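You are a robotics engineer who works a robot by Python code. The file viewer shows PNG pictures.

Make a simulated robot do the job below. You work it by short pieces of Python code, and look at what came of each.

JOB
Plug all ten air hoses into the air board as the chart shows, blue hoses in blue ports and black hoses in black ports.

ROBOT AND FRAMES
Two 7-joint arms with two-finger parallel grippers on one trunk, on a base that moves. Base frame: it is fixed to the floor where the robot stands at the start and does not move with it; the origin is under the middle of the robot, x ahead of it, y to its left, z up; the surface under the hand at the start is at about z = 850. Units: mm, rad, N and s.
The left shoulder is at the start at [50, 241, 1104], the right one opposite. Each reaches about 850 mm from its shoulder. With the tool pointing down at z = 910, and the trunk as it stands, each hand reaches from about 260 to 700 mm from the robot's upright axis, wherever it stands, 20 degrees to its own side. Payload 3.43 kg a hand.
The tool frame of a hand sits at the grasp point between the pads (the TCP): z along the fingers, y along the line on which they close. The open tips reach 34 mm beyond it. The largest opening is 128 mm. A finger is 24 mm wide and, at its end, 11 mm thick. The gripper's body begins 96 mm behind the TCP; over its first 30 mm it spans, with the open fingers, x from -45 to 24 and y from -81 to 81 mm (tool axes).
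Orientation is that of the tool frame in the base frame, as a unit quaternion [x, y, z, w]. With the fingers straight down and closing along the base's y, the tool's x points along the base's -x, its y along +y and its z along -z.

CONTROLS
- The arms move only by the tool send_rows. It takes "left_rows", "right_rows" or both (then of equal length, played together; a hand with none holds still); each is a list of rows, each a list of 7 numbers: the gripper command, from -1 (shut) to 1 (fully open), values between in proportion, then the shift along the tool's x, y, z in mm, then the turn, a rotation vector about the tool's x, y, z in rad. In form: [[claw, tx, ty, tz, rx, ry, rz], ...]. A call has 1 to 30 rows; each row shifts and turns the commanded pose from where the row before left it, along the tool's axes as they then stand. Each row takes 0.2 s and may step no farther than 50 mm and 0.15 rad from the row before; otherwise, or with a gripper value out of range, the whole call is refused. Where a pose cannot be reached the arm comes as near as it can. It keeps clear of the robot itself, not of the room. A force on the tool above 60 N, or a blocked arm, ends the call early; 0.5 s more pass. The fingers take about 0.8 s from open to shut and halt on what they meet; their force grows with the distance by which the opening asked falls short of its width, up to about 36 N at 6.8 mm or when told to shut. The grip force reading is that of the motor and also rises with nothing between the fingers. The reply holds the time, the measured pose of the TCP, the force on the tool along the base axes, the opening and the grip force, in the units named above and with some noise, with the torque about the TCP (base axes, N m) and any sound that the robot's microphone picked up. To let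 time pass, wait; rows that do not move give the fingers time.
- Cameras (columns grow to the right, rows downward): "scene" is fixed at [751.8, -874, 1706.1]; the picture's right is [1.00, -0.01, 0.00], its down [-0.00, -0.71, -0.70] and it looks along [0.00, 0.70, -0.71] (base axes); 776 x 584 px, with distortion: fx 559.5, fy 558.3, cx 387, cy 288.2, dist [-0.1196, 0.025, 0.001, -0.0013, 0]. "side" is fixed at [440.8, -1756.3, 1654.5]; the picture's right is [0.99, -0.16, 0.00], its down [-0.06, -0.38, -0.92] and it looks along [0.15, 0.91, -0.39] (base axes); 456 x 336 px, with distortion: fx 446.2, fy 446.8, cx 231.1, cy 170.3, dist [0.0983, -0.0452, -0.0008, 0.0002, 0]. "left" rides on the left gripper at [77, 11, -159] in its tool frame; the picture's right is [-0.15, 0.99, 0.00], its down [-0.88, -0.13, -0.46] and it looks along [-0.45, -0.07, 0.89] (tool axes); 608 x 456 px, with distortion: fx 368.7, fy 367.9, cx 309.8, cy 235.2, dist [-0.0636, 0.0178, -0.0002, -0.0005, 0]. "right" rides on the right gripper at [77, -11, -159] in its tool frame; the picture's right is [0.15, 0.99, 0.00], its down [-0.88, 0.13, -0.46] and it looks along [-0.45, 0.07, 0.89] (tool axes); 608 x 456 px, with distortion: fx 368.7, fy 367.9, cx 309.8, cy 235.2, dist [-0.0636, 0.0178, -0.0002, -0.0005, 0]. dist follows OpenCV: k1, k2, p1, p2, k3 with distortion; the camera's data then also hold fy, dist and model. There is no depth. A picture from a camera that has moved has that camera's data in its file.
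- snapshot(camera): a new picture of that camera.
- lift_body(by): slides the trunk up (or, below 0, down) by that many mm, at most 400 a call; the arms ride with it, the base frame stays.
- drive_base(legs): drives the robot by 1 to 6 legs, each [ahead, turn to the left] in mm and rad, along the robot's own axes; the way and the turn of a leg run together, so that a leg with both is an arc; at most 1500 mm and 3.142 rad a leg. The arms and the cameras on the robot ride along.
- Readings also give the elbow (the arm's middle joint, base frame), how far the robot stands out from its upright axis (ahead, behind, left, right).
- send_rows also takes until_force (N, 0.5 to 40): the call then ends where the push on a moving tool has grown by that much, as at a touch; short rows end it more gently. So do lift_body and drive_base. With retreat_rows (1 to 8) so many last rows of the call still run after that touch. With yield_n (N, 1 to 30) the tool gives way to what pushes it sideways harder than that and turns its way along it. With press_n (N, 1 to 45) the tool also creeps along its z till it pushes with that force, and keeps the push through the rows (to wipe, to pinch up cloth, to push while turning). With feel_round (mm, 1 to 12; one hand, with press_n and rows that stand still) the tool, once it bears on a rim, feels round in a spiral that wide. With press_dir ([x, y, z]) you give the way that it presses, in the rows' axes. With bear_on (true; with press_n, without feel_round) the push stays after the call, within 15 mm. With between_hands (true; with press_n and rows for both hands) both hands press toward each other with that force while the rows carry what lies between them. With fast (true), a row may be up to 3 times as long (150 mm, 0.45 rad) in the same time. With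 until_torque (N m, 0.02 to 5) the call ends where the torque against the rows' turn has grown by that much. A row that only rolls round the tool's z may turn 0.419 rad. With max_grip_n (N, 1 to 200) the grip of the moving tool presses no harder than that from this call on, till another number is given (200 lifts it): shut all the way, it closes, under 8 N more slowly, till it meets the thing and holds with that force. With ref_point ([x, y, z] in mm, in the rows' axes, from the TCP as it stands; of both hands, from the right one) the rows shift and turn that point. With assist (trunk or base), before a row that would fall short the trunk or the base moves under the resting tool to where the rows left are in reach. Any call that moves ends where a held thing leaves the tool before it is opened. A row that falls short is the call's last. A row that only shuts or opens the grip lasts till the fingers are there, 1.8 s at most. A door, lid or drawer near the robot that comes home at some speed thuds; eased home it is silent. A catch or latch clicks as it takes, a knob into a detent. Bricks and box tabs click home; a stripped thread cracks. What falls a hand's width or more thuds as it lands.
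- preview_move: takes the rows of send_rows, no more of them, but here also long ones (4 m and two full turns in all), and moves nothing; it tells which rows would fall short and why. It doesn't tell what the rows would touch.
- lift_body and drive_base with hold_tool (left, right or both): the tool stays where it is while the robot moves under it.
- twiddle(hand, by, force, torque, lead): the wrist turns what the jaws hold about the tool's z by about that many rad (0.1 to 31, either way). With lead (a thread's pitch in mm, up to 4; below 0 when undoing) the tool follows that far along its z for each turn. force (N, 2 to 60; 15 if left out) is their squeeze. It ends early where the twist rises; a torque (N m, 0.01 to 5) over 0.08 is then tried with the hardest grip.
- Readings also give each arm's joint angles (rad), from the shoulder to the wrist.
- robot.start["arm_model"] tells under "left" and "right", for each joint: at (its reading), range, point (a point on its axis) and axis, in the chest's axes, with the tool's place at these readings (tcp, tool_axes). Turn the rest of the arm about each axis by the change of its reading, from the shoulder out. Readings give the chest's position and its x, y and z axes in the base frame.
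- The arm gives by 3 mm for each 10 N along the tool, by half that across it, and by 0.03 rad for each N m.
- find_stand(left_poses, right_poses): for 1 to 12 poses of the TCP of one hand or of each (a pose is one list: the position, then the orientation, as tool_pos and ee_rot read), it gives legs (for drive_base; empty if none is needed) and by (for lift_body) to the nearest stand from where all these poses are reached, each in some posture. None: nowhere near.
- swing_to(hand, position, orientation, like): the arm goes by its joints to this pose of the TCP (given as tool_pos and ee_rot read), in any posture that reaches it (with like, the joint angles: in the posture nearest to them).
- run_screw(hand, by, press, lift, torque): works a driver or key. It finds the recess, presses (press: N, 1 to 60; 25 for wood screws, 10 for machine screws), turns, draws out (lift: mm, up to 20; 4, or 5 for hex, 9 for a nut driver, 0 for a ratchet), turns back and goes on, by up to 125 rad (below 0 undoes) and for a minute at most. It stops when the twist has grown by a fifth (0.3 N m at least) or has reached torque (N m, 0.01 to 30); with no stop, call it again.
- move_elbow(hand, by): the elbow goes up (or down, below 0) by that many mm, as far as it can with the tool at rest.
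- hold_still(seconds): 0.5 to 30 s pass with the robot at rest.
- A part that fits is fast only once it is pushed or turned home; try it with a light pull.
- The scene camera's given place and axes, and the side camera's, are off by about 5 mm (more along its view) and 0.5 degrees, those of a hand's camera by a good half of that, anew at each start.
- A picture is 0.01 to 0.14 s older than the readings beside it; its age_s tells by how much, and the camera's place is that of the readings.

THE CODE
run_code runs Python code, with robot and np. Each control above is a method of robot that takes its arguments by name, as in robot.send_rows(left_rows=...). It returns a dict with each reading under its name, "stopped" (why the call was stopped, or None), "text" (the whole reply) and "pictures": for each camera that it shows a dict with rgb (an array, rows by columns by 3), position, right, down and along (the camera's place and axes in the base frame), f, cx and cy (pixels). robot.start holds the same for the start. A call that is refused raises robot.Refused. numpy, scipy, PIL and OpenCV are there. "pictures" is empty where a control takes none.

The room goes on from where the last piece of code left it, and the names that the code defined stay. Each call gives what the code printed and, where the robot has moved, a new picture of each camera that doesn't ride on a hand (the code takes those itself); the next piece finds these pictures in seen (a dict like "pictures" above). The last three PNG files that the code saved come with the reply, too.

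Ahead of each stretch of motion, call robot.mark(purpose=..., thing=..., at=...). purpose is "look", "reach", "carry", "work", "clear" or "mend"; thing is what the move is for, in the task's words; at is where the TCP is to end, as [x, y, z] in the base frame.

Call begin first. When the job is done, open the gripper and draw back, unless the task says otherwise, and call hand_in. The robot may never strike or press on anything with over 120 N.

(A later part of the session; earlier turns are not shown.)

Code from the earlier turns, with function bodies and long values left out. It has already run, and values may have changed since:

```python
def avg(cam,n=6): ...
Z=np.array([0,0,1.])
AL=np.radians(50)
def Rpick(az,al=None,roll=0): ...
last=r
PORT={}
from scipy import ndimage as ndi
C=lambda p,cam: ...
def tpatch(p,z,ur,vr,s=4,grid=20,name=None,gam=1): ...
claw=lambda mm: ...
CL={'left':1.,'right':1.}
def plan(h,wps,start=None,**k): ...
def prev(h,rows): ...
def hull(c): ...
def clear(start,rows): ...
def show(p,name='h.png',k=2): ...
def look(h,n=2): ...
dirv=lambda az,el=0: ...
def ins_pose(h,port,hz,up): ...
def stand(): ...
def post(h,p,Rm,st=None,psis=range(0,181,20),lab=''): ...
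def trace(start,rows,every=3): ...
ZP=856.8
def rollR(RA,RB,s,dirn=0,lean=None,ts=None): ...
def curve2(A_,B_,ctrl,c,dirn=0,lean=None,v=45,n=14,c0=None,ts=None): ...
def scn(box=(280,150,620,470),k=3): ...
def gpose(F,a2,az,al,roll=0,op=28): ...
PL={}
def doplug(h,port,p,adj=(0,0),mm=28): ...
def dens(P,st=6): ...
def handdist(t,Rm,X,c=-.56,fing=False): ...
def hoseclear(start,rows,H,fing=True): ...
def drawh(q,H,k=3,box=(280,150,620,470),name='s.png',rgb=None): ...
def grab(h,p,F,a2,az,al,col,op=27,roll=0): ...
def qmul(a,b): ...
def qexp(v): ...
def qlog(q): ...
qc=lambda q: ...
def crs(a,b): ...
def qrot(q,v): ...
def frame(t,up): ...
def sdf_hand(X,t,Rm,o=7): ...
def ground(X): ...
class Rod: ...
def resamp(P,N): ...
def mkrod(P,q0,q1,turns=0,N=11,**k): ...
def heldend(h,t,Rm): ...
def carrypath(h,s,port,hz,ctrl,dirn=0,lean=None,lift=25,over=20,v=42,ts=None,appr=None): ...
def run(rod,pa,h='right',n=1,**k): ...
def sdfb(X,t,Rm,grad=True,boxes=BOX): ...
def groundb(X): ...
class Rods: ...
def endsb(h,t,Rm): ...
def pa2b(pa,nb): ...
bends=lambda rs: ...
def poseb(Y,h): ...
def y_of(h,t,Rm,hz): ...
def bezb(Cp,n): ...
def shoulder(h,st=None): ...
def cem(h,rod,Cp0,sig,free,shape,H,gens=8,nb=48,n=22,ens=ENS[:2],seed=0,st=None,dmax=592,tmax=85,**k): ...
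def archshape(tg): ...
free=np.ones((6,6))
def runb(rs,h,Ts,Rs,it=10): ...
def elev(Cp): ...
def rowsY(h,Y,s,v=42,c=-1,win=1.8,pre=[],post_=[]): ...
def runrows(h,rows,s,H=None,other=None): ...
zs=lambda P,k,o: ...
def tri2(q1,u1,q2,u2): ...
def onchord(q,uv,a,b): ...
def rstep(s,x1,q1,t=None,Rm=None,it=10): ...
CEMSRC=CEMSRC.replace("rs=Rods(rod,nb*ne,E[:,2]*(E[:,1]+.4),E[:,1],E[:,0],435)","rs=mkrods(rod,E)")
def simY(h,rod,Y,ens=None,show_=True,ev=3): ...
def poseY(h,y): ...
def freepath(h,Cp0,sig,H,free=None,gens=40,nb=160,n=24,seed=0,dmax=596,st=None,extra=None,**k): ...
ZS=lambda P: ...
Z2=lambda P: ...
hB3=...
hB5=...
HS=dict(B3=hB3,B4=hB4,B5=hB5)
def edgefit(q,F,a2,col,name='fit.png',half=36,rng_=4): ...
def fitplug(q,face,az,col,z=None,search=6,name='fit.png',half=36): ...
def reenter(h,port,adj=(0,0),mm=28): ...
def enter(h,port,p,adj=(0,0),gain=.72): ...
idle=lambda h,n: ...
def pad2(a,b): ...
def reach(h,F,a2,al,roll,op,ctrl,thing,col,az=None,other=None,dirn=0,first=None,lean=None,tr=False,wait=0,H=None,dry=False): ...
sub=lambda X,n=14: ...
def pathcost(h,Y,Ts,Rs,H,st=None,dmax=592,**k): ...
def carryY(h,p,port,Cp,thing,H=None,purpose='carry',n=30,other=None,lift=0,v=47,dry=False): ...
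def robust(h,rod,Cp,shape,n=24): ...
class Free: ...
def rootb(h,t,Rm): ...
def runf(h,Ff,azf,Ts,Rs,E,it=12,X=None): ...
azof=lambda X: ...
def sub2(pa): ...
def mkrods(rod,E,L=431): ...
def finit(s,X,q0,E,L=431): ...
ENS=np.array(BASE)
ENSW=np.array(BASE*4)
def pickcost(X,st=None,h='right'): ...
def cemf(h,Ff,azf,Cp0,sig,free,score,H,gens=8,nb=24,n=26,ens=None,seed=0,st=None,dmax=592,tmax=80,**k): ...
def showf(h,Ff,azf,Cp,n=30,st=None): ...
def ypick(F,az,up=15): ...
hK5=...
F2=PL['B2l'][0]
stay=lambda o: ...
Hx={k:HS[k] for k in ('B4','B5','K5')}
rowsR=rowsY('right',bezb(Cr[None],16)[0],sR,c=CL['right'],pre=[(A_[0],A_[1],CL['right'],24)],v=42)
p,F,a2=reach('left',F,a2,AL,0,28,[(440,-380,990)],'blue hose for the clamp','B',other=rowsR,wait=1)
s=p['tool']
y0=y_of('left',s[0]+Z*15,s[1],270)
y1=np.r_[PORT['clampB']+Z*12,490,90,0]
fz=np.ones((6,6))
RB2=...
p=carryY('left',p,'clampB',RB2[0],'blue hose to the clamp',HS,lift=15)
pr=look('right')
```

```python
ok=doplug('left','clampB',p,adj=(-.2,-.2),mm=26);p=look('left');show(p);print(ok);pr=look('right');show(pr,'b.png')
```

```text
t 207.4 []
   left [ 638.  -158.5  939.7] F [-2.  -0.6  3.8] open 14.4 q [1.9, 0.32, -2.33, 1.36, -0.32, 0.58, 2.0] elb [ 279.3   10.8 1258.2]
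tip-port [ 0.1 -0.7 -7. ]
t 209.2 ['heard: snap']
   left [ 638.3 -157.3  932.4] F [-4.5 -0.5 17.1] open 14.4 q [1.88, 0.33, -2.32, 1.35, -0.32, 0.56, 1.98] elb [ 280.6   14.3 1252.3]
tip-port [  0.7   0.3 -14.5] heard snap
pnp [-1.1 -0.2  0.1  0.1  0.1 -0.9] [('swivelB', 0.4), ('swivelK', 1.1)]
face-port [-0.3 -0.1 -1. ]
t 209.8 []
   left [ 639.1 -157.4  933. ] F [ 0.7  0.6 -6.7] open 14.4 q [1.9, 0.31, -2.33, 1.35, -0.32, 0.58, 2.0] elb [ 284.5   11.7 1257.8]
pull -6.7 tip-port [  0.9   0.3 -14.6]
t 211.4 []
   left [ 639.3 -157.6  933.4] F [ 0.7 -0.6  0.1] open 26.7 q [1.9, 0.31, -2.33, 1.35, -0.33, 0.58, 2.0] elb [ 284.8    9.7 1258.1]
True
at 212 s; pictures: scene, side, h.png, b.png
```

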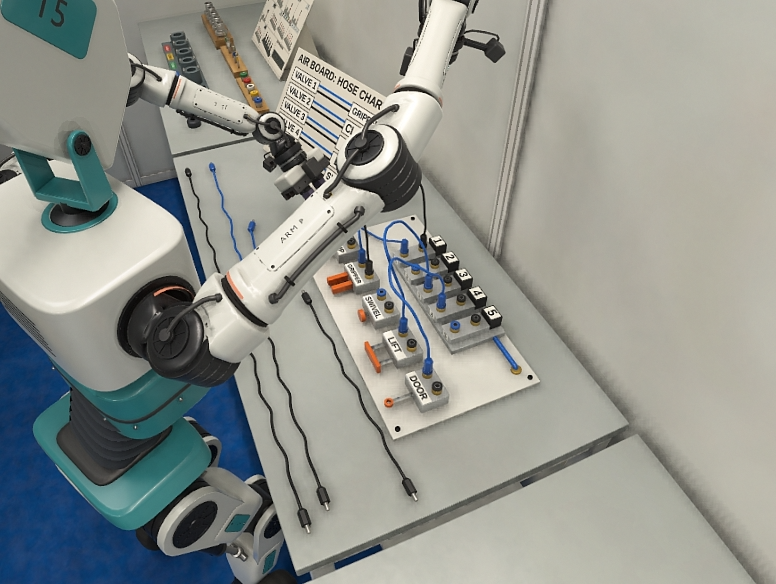

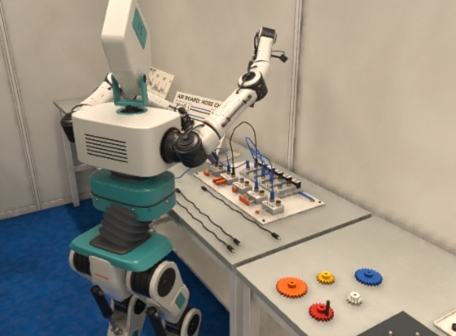

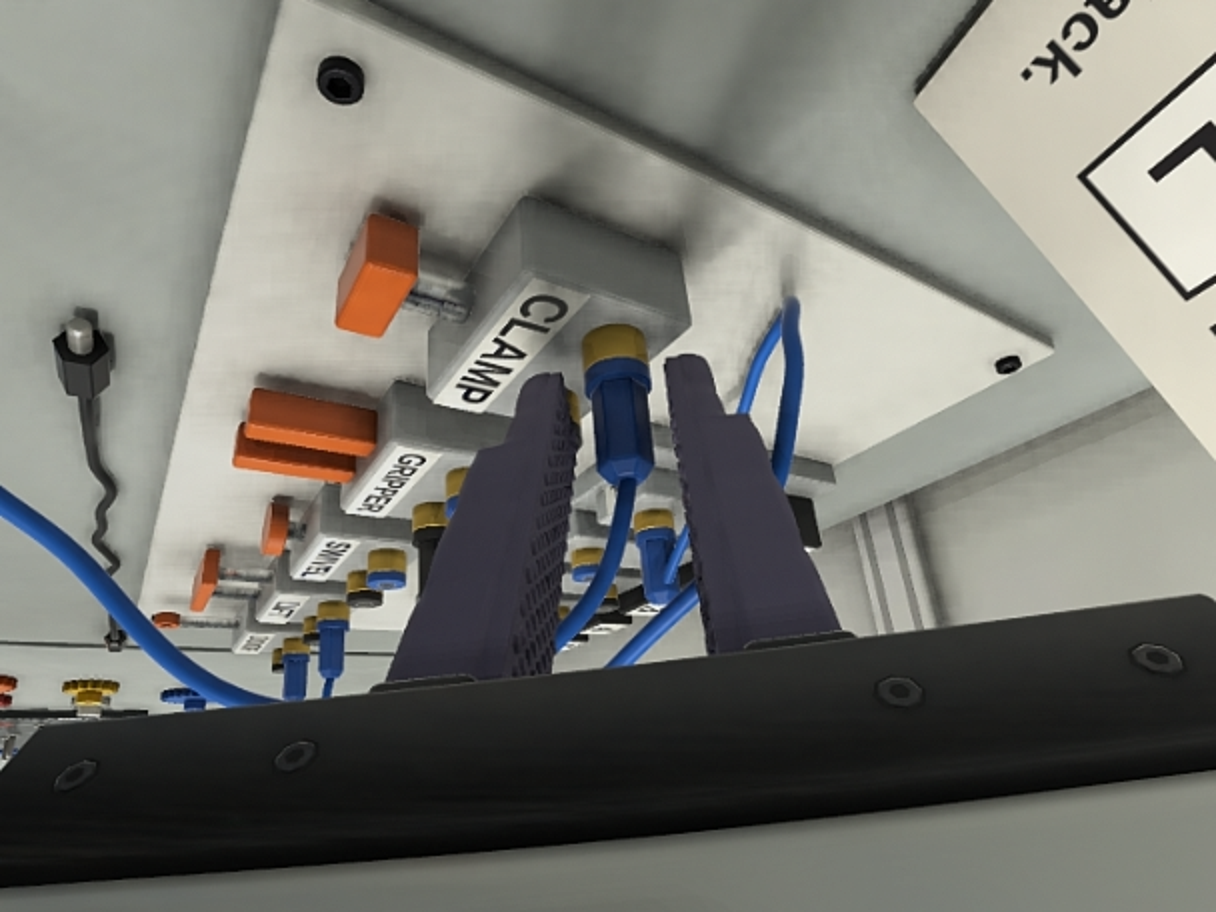

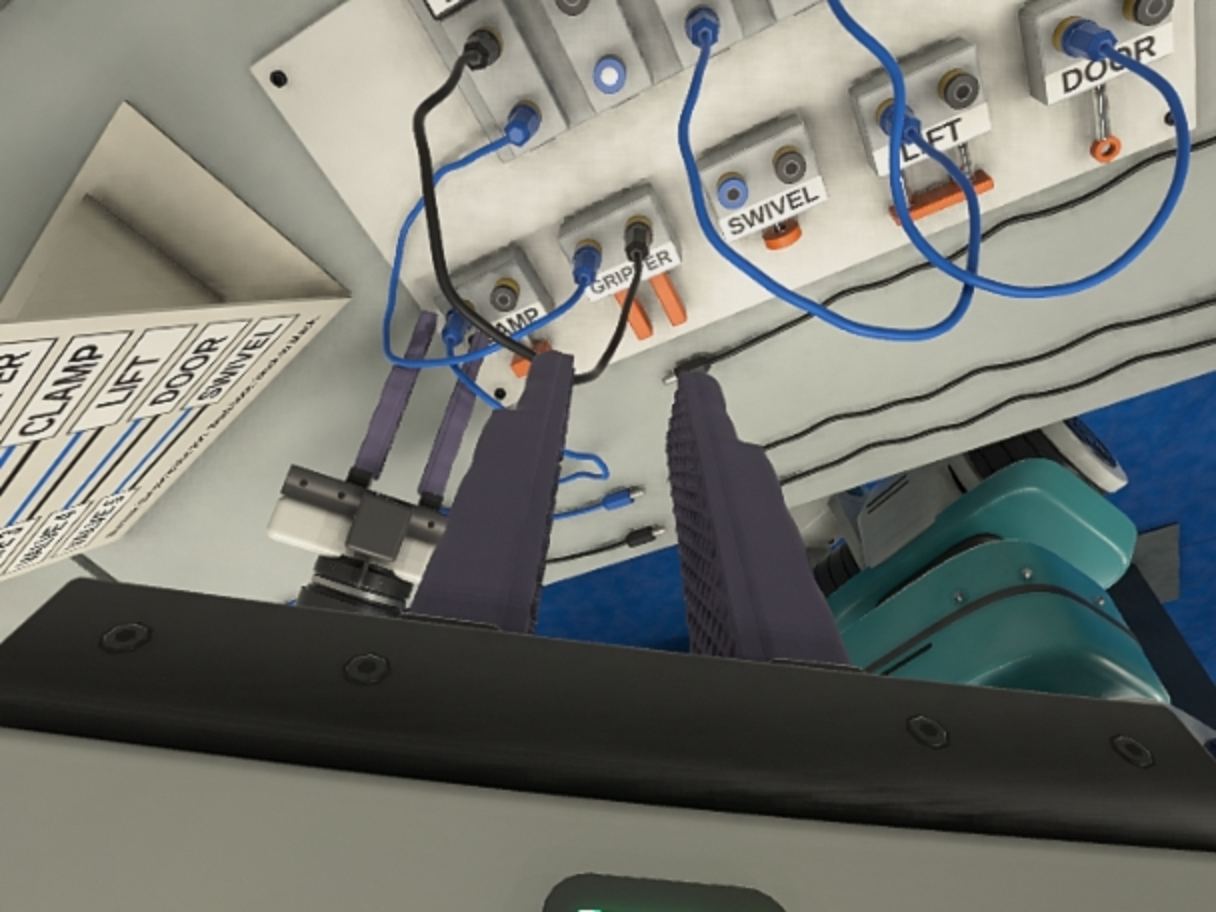

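```python
qs=scn((200,170,330,300),6);F,a2=fitplug(qs,(473,-10),90,'B',search=10,half=16,name=None)
gp,gR=gpose(F,a2,a2,AL);st=stand();post('right',gp,gR,psis=range(60,141,15));post('right',gp,gR,st=(st[0],st[1],st[2],st[3]+50),psis=range(60,141,15));print(last['trunk travel left (down, up)'],st)
```

```text
plug face [474.2 -10.4 856.8] az 65.6 score 23
 right d 449
   psi 75 m 0.08 [1.16, -0.02, -1.64, 1.62, -2.79, 1.14, 1.22] elb [ 540.  -461.8 1050.4]
   psi 90 m 0.16 [1.35, -0.05, -1.82, 1.62, -2.7, 1.06, 1.42] elb [ 550.2 -446.5 1101.3]
   psi 105 m 0.24 [1.52, -0.11, -1.99, 1.62, -2.63, 0.98, 1.62] elb [ 546.5 -428.5 1152.3]
   psi 120 m 0.20 [1.69, -0.2, -2.14, 1.62, -2.57, 0.88, 1.83] elb [ 529.2 -409.1 1199.7]
   psi 135 m 0.09 [1.85, -0.31, -2.29, 1.62, -2.55, 0.77, 2.05] elb [ 499.5 -389.4 1240.5]
 right d 467
   psi 90 m 0.06 [1.27, -0.07, -1.89, 1.53, -2.8, 0.99, 1.48] elb [ 540.  -445.  1125.8]
   psi 105 m 0.13 [1.43, -0.14, -2.07, 1.53, -2.73, 0.93, 1.69] elb [ 537.4 -423.2 1172.3]
   psi 120 m 0.16 [1.58, -0.24, -2.23, 1.53, -2.68, 0.85, 1.9] elb [ 521.8 -400.3 1215.6]
   psi 135 m 0.04 [1.72, -0.36, -2.38, 1.53, -2.66, 0.77, 2.13] elb [ 494.3 -377.8 1252.9]
[-346.0, 55.0] (np.float64(143.69087321015584), np.float64(-435.65250252477944), np.float64(0.5074493440473784), np.float64(1174.4))
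at 212 s; pictures: s.png
```

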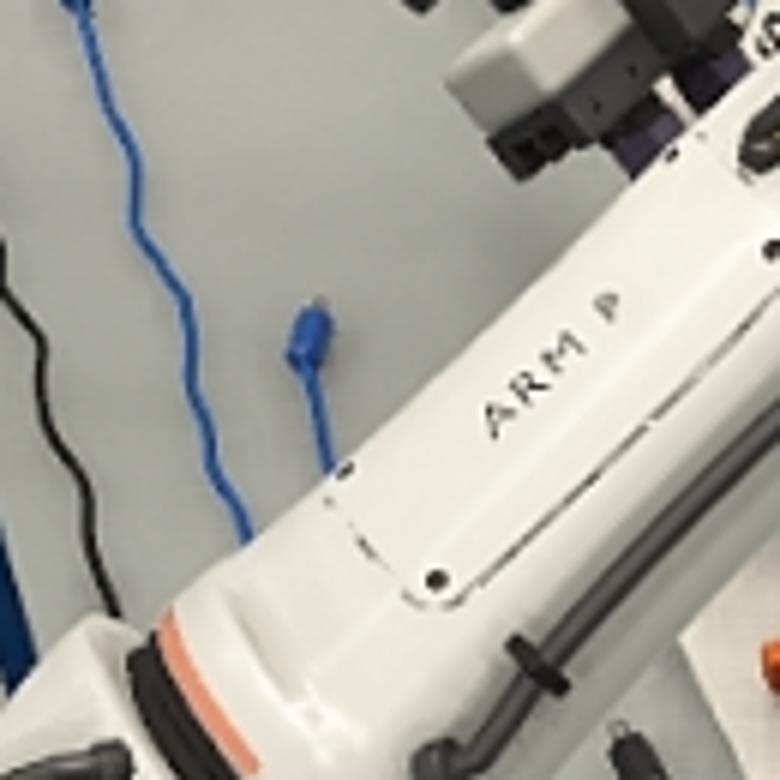

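```python
tpatch(qs,856.8,(420,540),(-90,50),6,10,'a.png')
for az in (70,78):
    gp,gR=gpose(F,a2,az,AL);post('right',gp,gR,psis=range(60,141,15))
hB2=dens([(653,-177,930),(647,-193,966),(622,-222,985),(585,-238,975),(545,-240,940),(505,-215,895),(483,-157,858),(470,-90,853),(462,-36,856)])
PKL=(np.array([295.,-30,1040]),Rpick(268,np.radians(45)))
sL=p['tool'];A_=(sL[0]-sL[1][:,2]*62+Z*0,sL[1]);wL=[(A_[0],A_[1],CL['left'],32)]+curve2(A_,PKL,[A_[0]+[-110,90,50]],claw(28),dirn=1);rowsL=plan('left',wL,start=sL,win=1.8,wmax=.148);clear(sL,rowsL);trace(sL,rowsL,3);hoseclear(sL,rowsL,dict(HS,B2=hB2));prev('left',rowsL)
```

```text
right d 446
   psi 60 m 0.03 [0.97, 0.01, -1.44, 1.64, -2.84, 1.13, 0.93] elb [ 522.6 -482.9 1002.3]
   psi 75 m 0.11 [1.16, 0.02, -1.62, 1.64, -2.75, 1.06, 1.14] elb [ 546.5 -472.1 1050.1]
   psi 90 m 0.18 [1.35, -0.01, -1.81, 1.64, -2.68, 0.98, 1.35] elb [ 557.3 -457.  1101.3]
   psi 105 m 0.23 [1.53, -0.07, -1.98, 1.64, -2.63, 0.89, 1.56] elb [ 554.3 -438.6 1152.5]
   psi 120 m 0.24 [1.69, -0.16, -2.15, 1.64, -2.61, 0.8, 1.78] elb [ 537.6 -418.3 1200.3]
   psi 135 m 0.13 [1.84, -0.27, -2.3, 1.64, -2.61, 0.7, 2.03] elb [ 508.4 -397.4 1241.3]
 right d 446
   psi 60 m 0.15 [0.97, 0.07, -1.4, 1.64, -2.72, 1.01, 0.75] elb [ 531.3 -497.8 1002.2]
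   psi 75 m 0.20 [1.16, 0.08, -1.6, 1.64, -2.66, 0.93, 0.96] elb [ 555.9 -488.5 1050. ]
   psi 90 m 0.24 [1.35, 0.06, -1.79, 1.64, -2.62, 0.84, 1.18] elb [ 567.7 -474.1 1101.3]
   psi 105 m 0.25 [1.53, -0.0, -1.98, 1.64, -2.62, 0.74, 1.42] elb [ 565.9 -455.6 1152.6]
   psi 120 m 0.22 [1.69, -0.09, -2.16, 1.64, -2.65, 0.64, 1.68] elb [ 550.6 -434.2 1200.4]
   psi 135 m 0.14 [1.84, -0.21, -2.32, 1.64, -2.73, 0.56, 1.99] elb [ 522.8 -411.4 1241.4]
max u 674 min z 906.7 chart 51
   3 tip [ 626.9 -144.5  953.3] wrist [ 517.9  -11.5 1161.4]
   6 tip [ 595.6 -120.1  972.6] wrist [ 499.    21.6 1181.2]
   9 tip [ 562.8 -100.4  986.5] wrist [ 479.4   49.6 1194.9]
   12 tip [527.1 -83.8 998.1] wrist [ 457.4   74.2 1205.6]
   15 tip [ 489.   -70.8 1007. ] wrist [ 433.2   94.7 1213. ]
   18 tip [ 448.3  -61.1 1013.4] wrist [ 406.7  111.2 1217. ]
   21 tip [ 405.3  -55.  1017.2] wrist [ 377.9  123.7 1217.8]
   24 tip [ 360.6  -52.3 1018.4] wrist [ 347.3  131.9 1215.3]
   27 tip [ 312.7  -53.  1017. ] wrist [ 313.8  136.2 1209.6]
hose clearance {'B3': (-3, 'f1', 2), 'B4': (286, 'f2', 1), 'B5': (225, 'f2', 1), 'K5': (122, 'f2', 1), 'B2': (9, 'f2', 1)}
29 rows: every row is in reach
at 212 s; pictures: scene, side, a.png
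```

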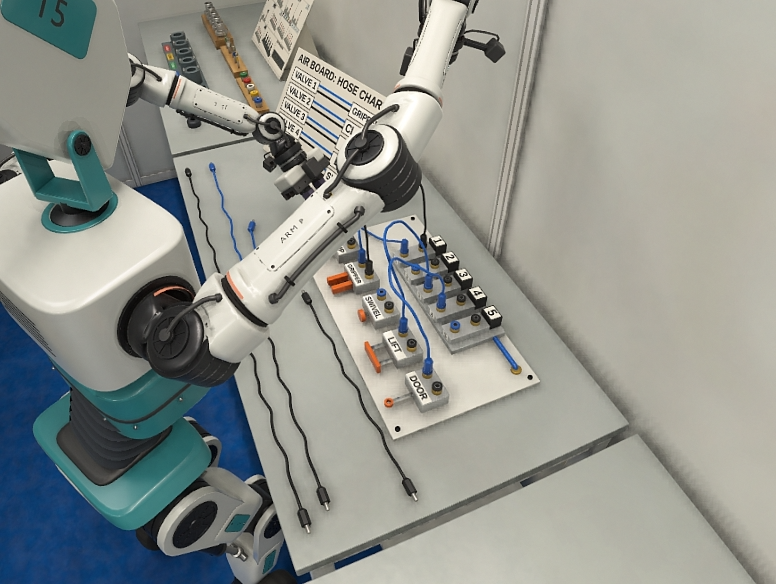

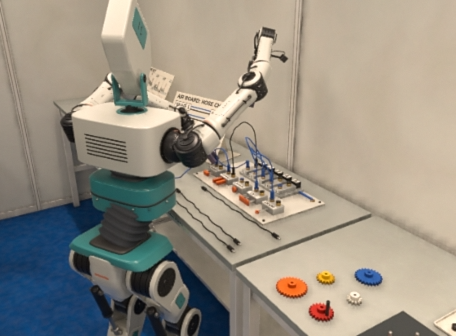

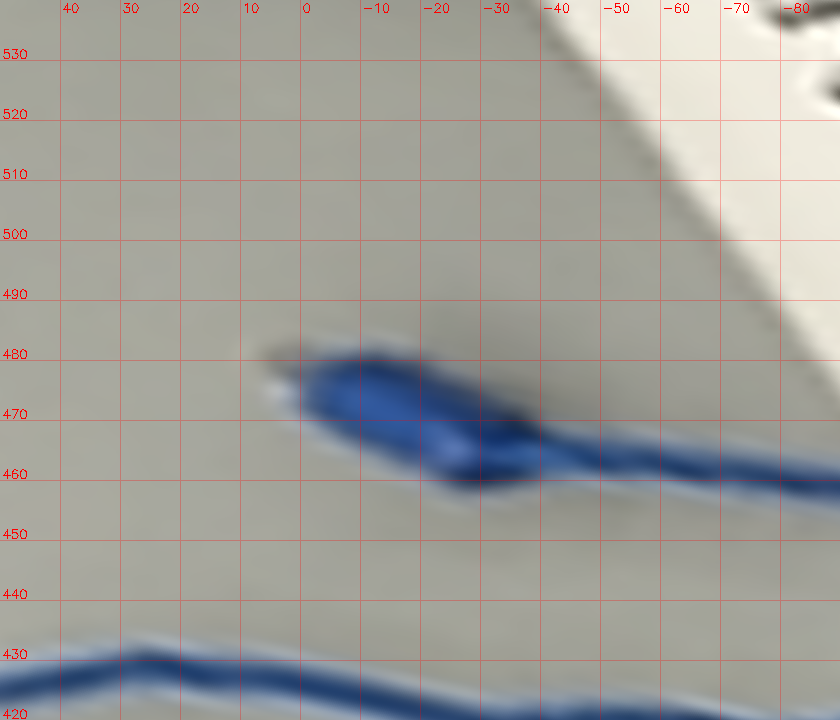

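```python
PK2=(np.array([300.,0,1045]),rollR(A_[1],PKL[1],.52,1))
wL=[(A_[0],A_[1],CL['left'],32)]+curve2(A_,PK2,[A_[0]+[-100,100,50]],claw(28),dirn=1);rowsL=plan('left',wL,start=sL,win=1.8,wmax=.148);clear(sL,rowsL);trace(sL,rowsL,3)
F=np.array([474.2,-9.5,ZP]);a2=67;ctrl=[(640,-270,1190),(500,-80,1060)]
reach('right',F,a2,AL,0,28,ctrl,'','B',az=75,dirn=-1,other=rowsL,wait=5,H=dict(HS,B2=hB2[:-10]),tr=True,dry=True)
p,F,a2=reach('right',F,a2,AL,0,28,ctrl,'free end of the blue clamp hose','B',az=75,dirn=-1,other=rowsL,wait=5);show(p)
```

```text
max u 674 min z 906.7 chart 51
   3 tip [ 624.5 -141.7  954.9] wrist [ 515.5   -8.7 1163.1]
   6 tip [568.3 -95.7 986.1] wrist [ 471.5   45.8 1194.8]
   9 tip [ 502.   -60.4 1006.5] wrist [ 418.5   89.4 1215. ]
   12 tip [ 426.1  -36.3 1017.9] wrist [ 356.1  121.4 1225.6]
   15 tip [ 340.7  -23.4 1020.3] wrist [ 284.4  141.7 1226.4]
max u 849 min z 876.2 chart 159
d 446
   2 tip [ 700.1 -331.  1190.8] wrist [ 740.7 -377.9 1453.6]
   4 tip [ 667.1 -293.1 1178.1] wrist [ 695.3 -363.9 1437.1]
   6 tip [ 631.2 -249.2 1155.6] wrist [ 646.8 -343.2 1408.3]
   8 tip [ 594.4 -202.2 1124.4] wrist [ 597.3 -318.3 1368.1]
   10 tip [ 558.7 -154.6 1085.7] wrist [ 548.8 -291.8 1318. ]
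   12 tip [ 526.  -109.4 1040.6] wrist [ 503.4 -266.2 1259.2]
   14 tip [498.3 -69.1 990.2] wrist [ 463.2 -244.1 1192.8]
   16 tip [477.5 -36.7 935.6] wrist [ 430.2 -227.9 1120.2]
   18 tip [468.8 -22.  890.7] wrist [ 415.2 -221.8 1064.3]
hose clearance {'B3': (120, 'f1', 10), 'B4': (173, 'f1', 1), 'B5': (105, 'f1', 3), 'K5': (77, 'f1', 6), 'B2': (55, 'f1', 19)}
24 every row is in reach
max u 849 min z 876.2 chart 159
d 446
24 every row is in reach
t 216.7 []
   left [ 299.8    0.4 1046.9] F [-0.2  0.6 -0.1] open 27.5 q [2.12, 1.47, -2.0, 1.86, -0.78, 1.54, 0.15] elb [ -38.3   88.2 1195. ]
   right [461.7 -47.3 909.7] F [ 1.1 -0.9  0. ] open 28.2 q [1.62, -0.01, -1.98, 1.71, -2.56, 0.8, 1.49] elb [ 566.  -454.7 1184.2]
plug face [475.5  -9.7 856.8] az 65.7 score 672
at 217 s; pictures: scene, side, fit.png, h.png
```

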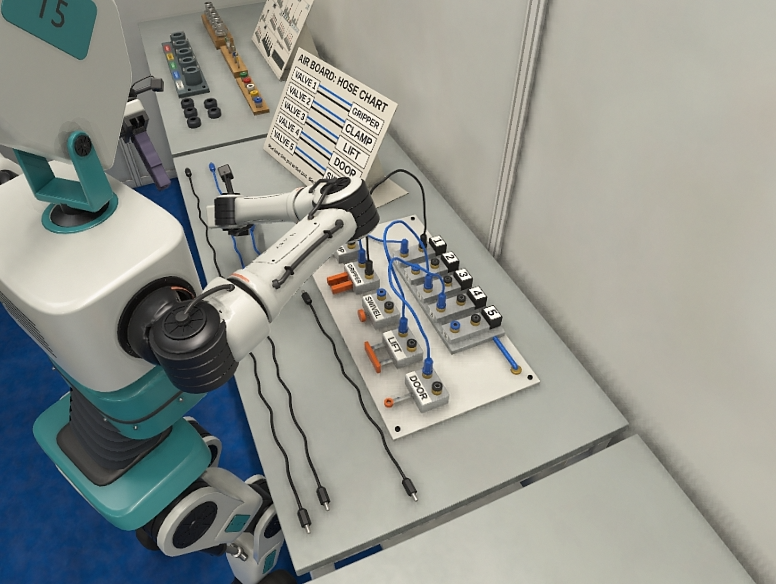

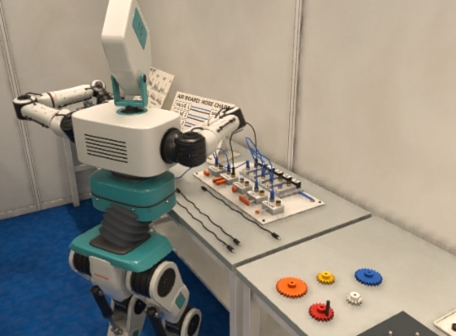

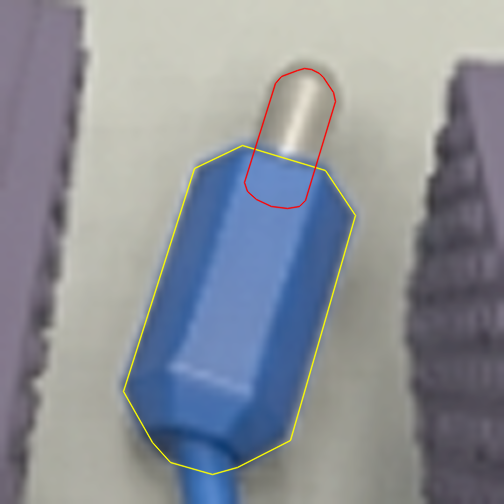

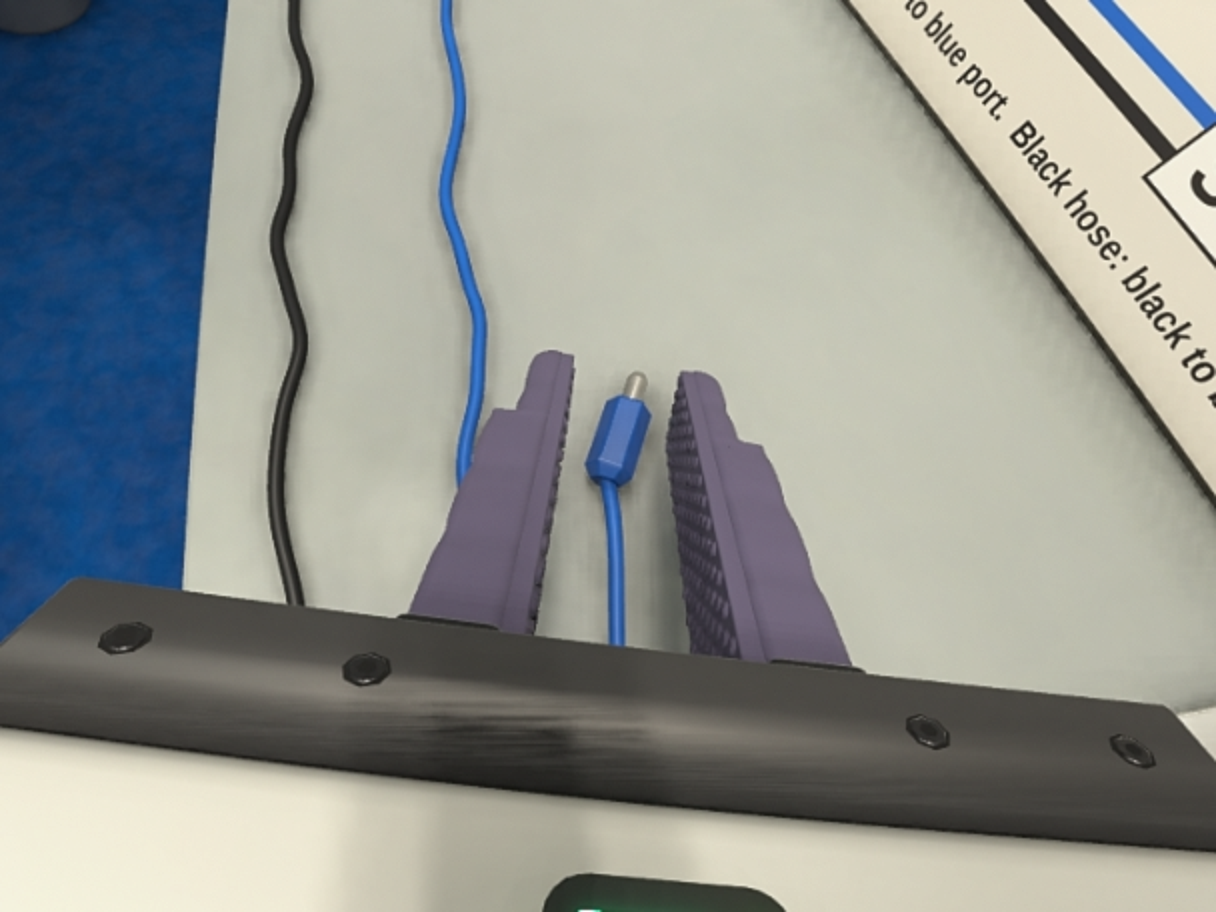

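```python
p=grab('right',p,F,a2,72,AL,'B',28);pl=look('left');show(pl,'b.png')
S=avg('side',3);qd=C(S,'side');drawh(qd,[hB2,hK5,hB3],8,(160,110,280,220),'a.png',S['rgb'])
```

```text
max u 505 min z 849.3 chart 142
5 rows: every row is in reach
t 218.8 []
   right [463.1 -39.2 881.2] F [-0.2 -0.5 -0.1] open 14.4 q [1.54, -0.06, -2.01, 1.64, -2.65, 0.84, 1.56] elb [ 555.2 -441.2 1160.5]
corner [468.9 -21.8 849.6] flat False hgt seen 7.2
held: hgt 7.2 slide 2.8 edge 6.1
at 219 s; pictures: scene, side, fit.png, b.png, a.png
```

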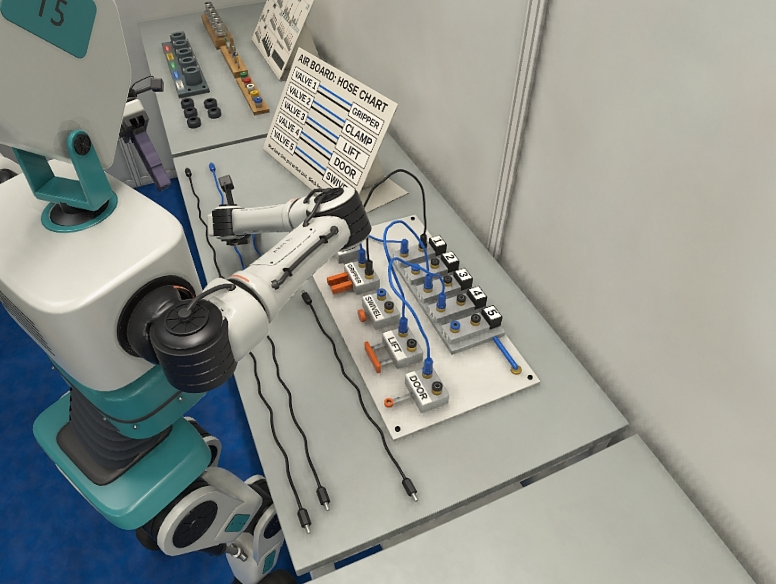

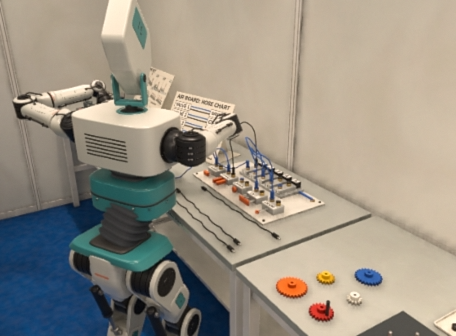

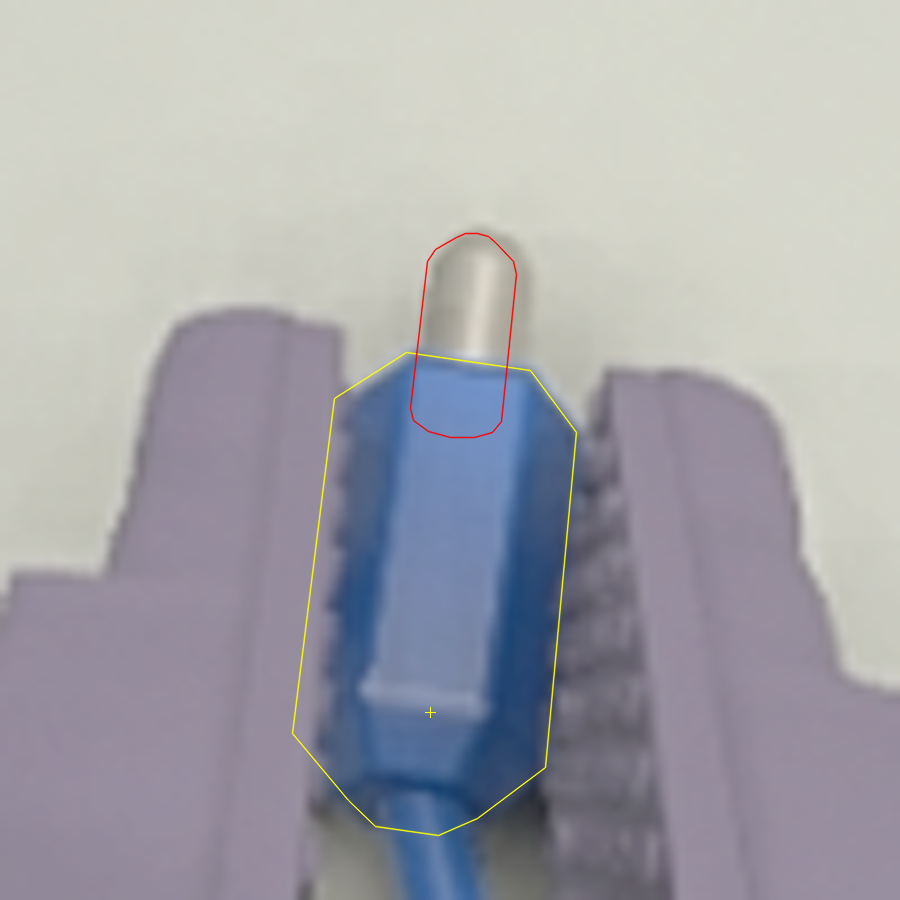

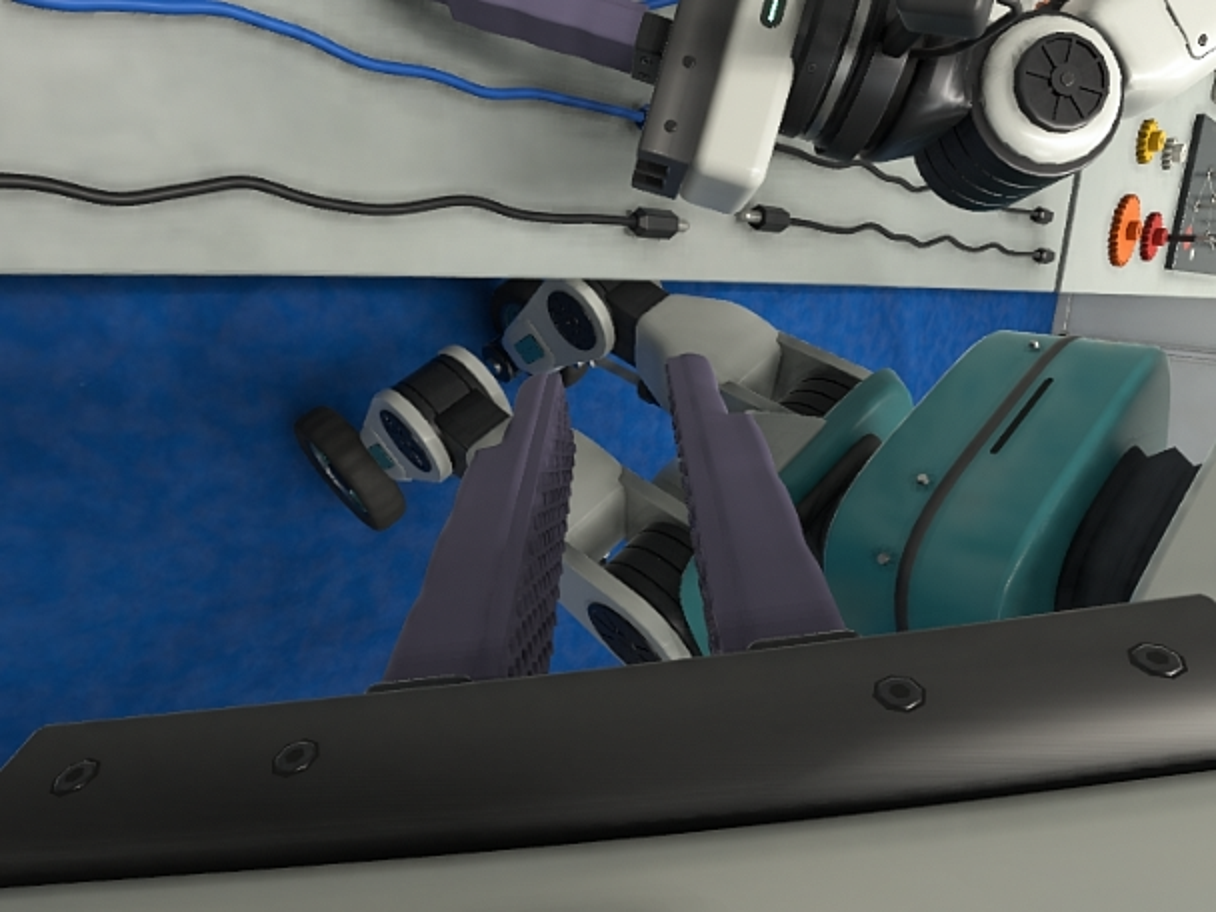

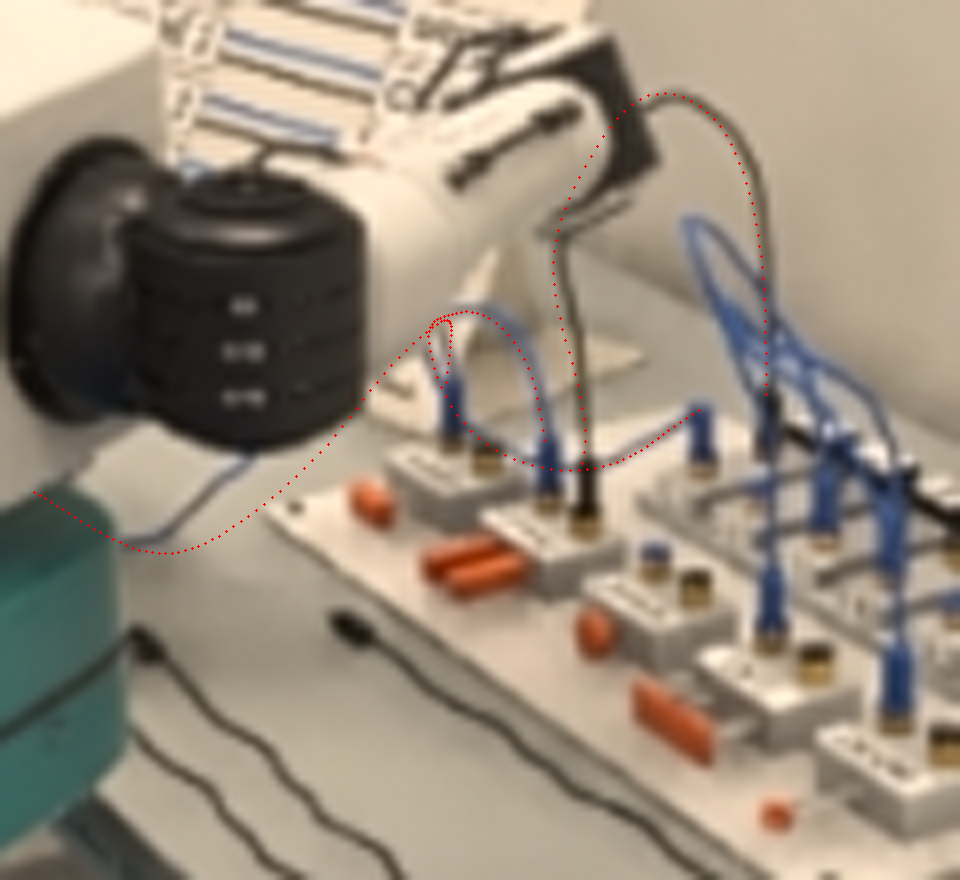

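```python
from scipy.spatial import cKDTree
G0=np.array([520.,-760,850]);GS=8.
def crossgrid(H):
    g=np.zeros((48,92,42),np.float32)
    for X in H.values():
        a,b=X[0],X[-1];ch=a+np.linspace(0,1,len(X))[:,None]*(b-a)-Z*40;Pf=(X[None]+np.linspace(0,1,36)[:,None,None]*(ch-X)[None]).reshape(-1,3);dp=cKDTree(X).query(Pf)[0]+6
        ij=np.round((Pf-G0)/GS).astype(int);ok=((ij>=0)&(ij<g.shape)).all(1);np.maximum.at(g,tuple(ij[ok].T),dp[ok])
    return ndi.maximum_filter(g,3)
def crossdepth(g,o):
    X=np.concatenate([o[...,1:-1,:],(o[...,1:-2,:]+o[...,2:-1,:])/2],-2);ij=np.clip(np.round((X-G0)/GS).astype(int),0,np.array(g.shape)-1);return g[ij[...,0],ij[...,1],ij[...,2]].max(-1)
GR=[None];CEMSRC2=CEMSRC.replace("tot=sum(c.values())","cd=crossdepth(GR[0],o);c['cross']=(cd.max(1)*.3+cd[:,-1]*.2).reshape(nb,ne).mean(1);tot=sum(c.values())");exec(CEMSRC2)
def robust(h,rod,Cp,shape,n=24):
    o,rs=simY(h,rod,bezb(np.array(Cp)[None],n)[0],ENSW,show_=False);print('shape',np.round(shape(o[:,-1],bends(rs))).astype(int).tolist(),'cross',crossdepth(GR[0],o).max(1).astype(int).tolist(),'bmax',int(np.median(rs.bh.max((1,2)))),'mid',np.round(np.median(o[:,-1,1:11],0)).astype(int).tolist());print(np.round(bezb(np.array(Cp)[None],8)[0]).astype(int).tolist());return o
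for hz in (305,312,320):
    hp,hR=ins_pose('right','v2B',hz,-13);print(hz,{n:round(handdist(hp,hR,X,-.6,True)[0]) for n,X in HS.items()},'umax %.0f'%(hp+hull(-.6)@hR.T)[:,0].max(),'d %.0f'%np.linalg.norm(hp-236*hR[:,2]-shoulder('right')))
s=p['tool'];x1,q1=heldend('right',*s);rodB2=mkrod([(653,-177,930),(645,-188,968),(615,-208,988),(575,-215,972),(530,-205,925),(490,-185,875),(462,-140,854),(458,-85,853),x1],frame(Z,dirv(130)),q1)
y0=y_of('right',s[0]+Z*15,s[1],72);y1=np.r_[PORT['v2B']+Z*12,-47,90,0];GR[0]=crossgrid(dict(K5=hK5,B5=hB5))
tg=[(653,-177,930),(652,-178,1000),(672,-205,1075),(705,-258,1120),(735,-315,1085),(748,-342,1015),(748,-346,955)];shp=archshape(tg)
RC=cem('right',rodB2,np.array([y0,(400,0,1150,50,0,0),(560,-60,1400,-10,20,60),(680,-280,1280,-70,95,10),(775,-400,1130,-60,90,0),y1]),[45,50,50,25,25,25],free,shp,HS,gens=60,seed=1,tmax=85,dmax=598,ens=ENS[:4],n=22);o=robust('right',rodB2,RC[0],shp)
```

```text
305 {'B3': 39, 'B4': 21, 'B5': 3, 'K5': 44} umax 901 d 562
312 {'B3': 36, 'B4': 34, 'B5': 8, 'K5': 44} umax 920 d 581
320 {'B3': 33, 'B4': 47, 'B5': 13, 'K5': 44} umax 938 d 602
len 429 twist -48
gens 54 cost 37 {'rows': 21.2, 'shape': 15.7} [6, 11, 3, 9, 25, 36, 38, 28, 14, 6, 5, 16] 86s
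[[478, 6, 872, 72, 0, 0], [509, 29, 1112, 68, -13, -66], [700, -91, 1558, 13, -41, 50], [1017, -237, 1385, -74, 18, 65], [1027, -490, 1050, -88, 53, 32], [748, -346, 914, -47, 90, 0]]
end [[653, -177, 930], [651, -181, 969], [648, -193, 1006], [646, -207, 1043], [650, -222, 1078], [668, -242, 1107], [699, -265, 1114], [726, -287, 1096], [740, -305, 1064], [745, -321, 1029], [747, -336, 993], [748, -346, 955]]
shape [14, 19, 12, 17, 19, 14, 16, 13, 17, 23, 21, 16, 13, 15, 23, 14, 19, 14, 16, 18] cross [12, 0, 12, 40, 0, 12, 0, 12, 37, 0, 0, 0, 0, 12, 0, 0, 6, 12, 12, 0] bmax 50 mid [[652, -181, 969], [650, -193, 1006], [648, -208, 1042], [652, -224, 1077], [669, -246, 1106], [698, -269, 1113], [726, -291, 1096], [741, -308, 1066], [747, -323, 1030], [748, -335, 993]]
[[478, 6, 872, 72, 0, 0], [521, 0, 1040, 62, -9, -18], [604, -39, 1196, 40, -14, -7], [710, -104, 1293, 10, -10, 14], [815, -185, 1313, -21, 2, 31], [893, -271, 1259, -47, 21, 38], [921, -346, 1152, -63, 43, 33], [877, -383, 1023, -64, 67, 19], [748, -346, 914, -47, 90, 0]]
at 219 s; pictures: none, as the robot has not moved
```

```python
_pc2=pathcost
def pathcost(h,Y,Ts,Rs,H,st=None,dmax=592,**k):
    c=_pc2(h,Y,Ts,Rs,H,st,dmax,**k);c['wall']=c['wall']+np.maximum(Y[...,0].max(1)-850,0)*1.;return c
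C0=RC[0].copy();C0[3,0]=900;C0[4,0]=900;C0[4,1]=-450;C0[4,2]=1130
RC=cem('right',rodB2,C0,[45,50,50,20,20,20],free,shp,HS,gens=60,seed=2,tmax=85,dmax=598,ens=ENS[:4],n=22);o=robust('right',rodB2,RC[0],shp)
```

```text
gens 56 cost 36 {'rows': 22.6, 'shape': 13.3} [7, 8, 3, 12, 25, 33, 35, 28, 16, 8, 6, 13] 86s
[[478, 6, 872, 72, 0, 0], [581, 47, 1131, 34, -18, -44], [778, -9, 1561, 1, -58, 56], [888, -399, 1421, -66, 89, 81], [910, -590, 1010, -148, -7, 6], [748, -346, 914, -47, 90, 0]]
end [[653, -177, 930], [651, -181, 969], [649, -191, 1007], [648, -203, 1044], [654, -218, 1080], [674, -239, 1106], [703, -265, 1113], [729, -289, 1097], [743, -309, 1066], [748, -325, 1030], [749, -337, 993], [748, -346, 955]]
shape [12, 15, 10, 13, 22, 12, 13, 10, 13, 27, 14, 12, 14, 13, 30, 11, 15, 11, 14, 19] cross [6, 0, 6, 12, 0, 12, 0, 6, 12, 0, 0, 0, 0, 6, 0, 0, 0, 0, 6, 0] bmax 58 mid [[651, -182, 969], [650, -193, 1006], [649, -206, 1043], [654, -224, 1078], [671, -246, 1105], [699, -271, 1113], [725, -297, 1098], [741, -316, 1067], [747, -328, 1031], [749, -338, 993]]
[[478, 6, 872, 72, 0, 0], [554, 13, 1047, 48, -12, -9], [640, -26, 1206, 23, -15, 5], [724, -110, 1305, -6, -6, 24], [792, -223, 1322, -37, 9, 37], [836, -338, 1262, -67, 24, 38], [849, -421, 1146, -86, 37, 28], [822, -435, 1012, -85, 52, 11], [748, -346, 914, -47, 90, 0]]
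at 219 s; pictures: none, as the robot has not moved
```

```python
RW=[2.0];_pc3=pathcost
def pathcost(h,Y,Ts,Rs,H,st=None,dmax=592,**k):
    c=_pc3(h,Y,Ts,Rs,H,st,dmax,**k);c['rows']=c['rows']*RW[0];return c
RC2=cem('right',rodB2,RC[0],[35,40,40,18,18,18],free,shp,HS,gens=60,seed=3,tmax=80,dmax=598,ens=ENS[:4],n=22);o=robust('right',rodB2,RC2[0],shp)
carryY('right',p,'v2B',RC2[0],'',HS,lift=15,dry=True)
```

```text
gens 50 cost 57 {'rows': 42.8, 'shape': 14.1} [7, 8, 2, 11, 26, 34, 35, 27, 15, 7, 7, 13] 80s
[[478, 6, 872, 72, 0, 0], [649, 54, 1078, 28, -17, -19], [796, -22, 1564, 0, -69, 57], [882, -403, 1427, -60, 99, 83], [907, -580, 1008, -144, -7, -5], [748, -346, 914, -47, 90, 0]]
end [[653, -177, 930], [651, -182, 969], [650, -193, 1006], [648, -205, 1044], [654, -219, 1080], [674, -239, 1107], [703, -264, 1113], [729, -288, 1096], [743, -308, 1065], [747, -325, 1030], [749, -337, 993], [748, -346, 955]]
shape [12, 19, 10, 14, 24, 12, 15, 10, 13, 30, 15, 13, 17, 13, 33, 12, 18, 11, 14, 19] cross [6, 0, 0, 12, 0, 12, 0, 0, 12, 0, 0, 0, 0, 6, 0, 0, 0, 0, 6, 0] bmax 56 mid [[652, -182, 969], [650, -194, 1006], [648, -208, 1042], [653, -225, 1077], [669, -246, 1105], [697, -272, 1113], [724, -298, 1097], [740, -317, 1067], [746, -329, 1031], [748, -339, 993]]
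[[478, 6, 872, 72, 0, 0], [580, 14, 1028, 46, -12, 0], [672, -27, 1187, 21, -16, 15], [748, -113, 1292, -7, -8, 31], [806, -225, 1317, -36, 8, 40], [841, -338, 1261, -64, 25, 38], [849, -419, 1146, -83, 38, 24], [821, -432, 1012, -83, 53, 8], [748, -346, 914, -47, 90, 0]]
rows 33
max u 922 min z 857.4 chart 140
hose clearance {'B3': (42, 'f2', 33), 'B4': (48, 'body', 33), 'B5': (17, 'f1', 30), 'K5': (56, 'f2', 32)}
30 rows: every row is in reach
at 219 s; pictures: scene, side
```

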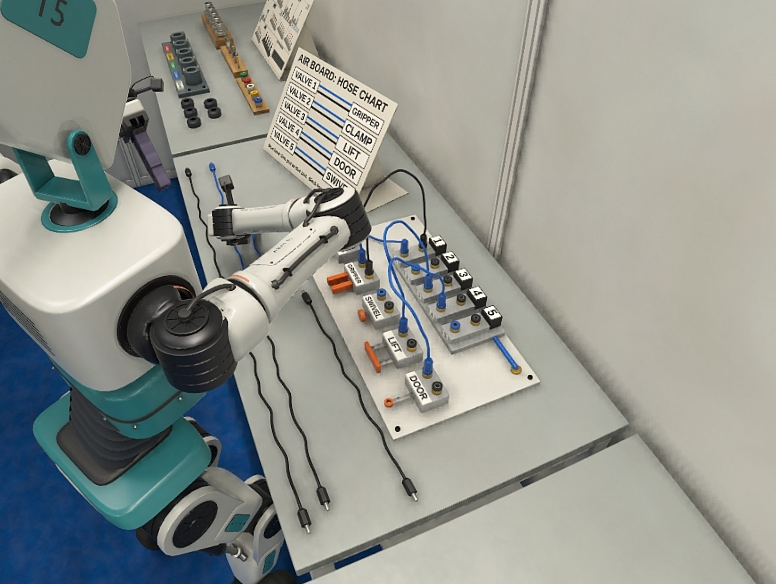

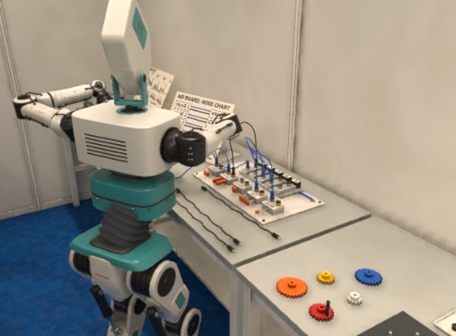

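```python
p=carryY('right',p,'v2B',RC2[0],'blue clamp hose to valve 2',HS,lift=15);qs=scn((290,130,520,340),5)
```

```text
rows 33
max u 922 min z 857.4 chart 140
hose clearance {'B3': (42, 'f2', 33), 'B4': (48, 'body', 33), 'B5': (17, 'f1', 30), 'K5': (56, 'f2', 32)}
30 rows: every row is in reach
t 226.3 []
   right [ 762.1 -364.5  960. ] F [-0.3  0.9  0.5] open 14.3 q [1.37, 0.62, -1.2, 0.78, -1.17, 1.68, 1.52] elb [ 607.7 -637.2 1126.8]
pnp [-1.7 -0.6 -0.2  0.4 -0.3 -0.2] [('swivelB', 0.1), ('swivelK', 0.1), ('v2B', 0.1), ('v2K', 0.1), ('v3K', 0.1)]
port seen-model [0.1 0.  0. ] score 62 tip-port(model) [-3.4 -1.7  9.2] axis [   0.1   -0.1 -100. ]
at 226 s; pictures: scene, side, h.png, s.png
```

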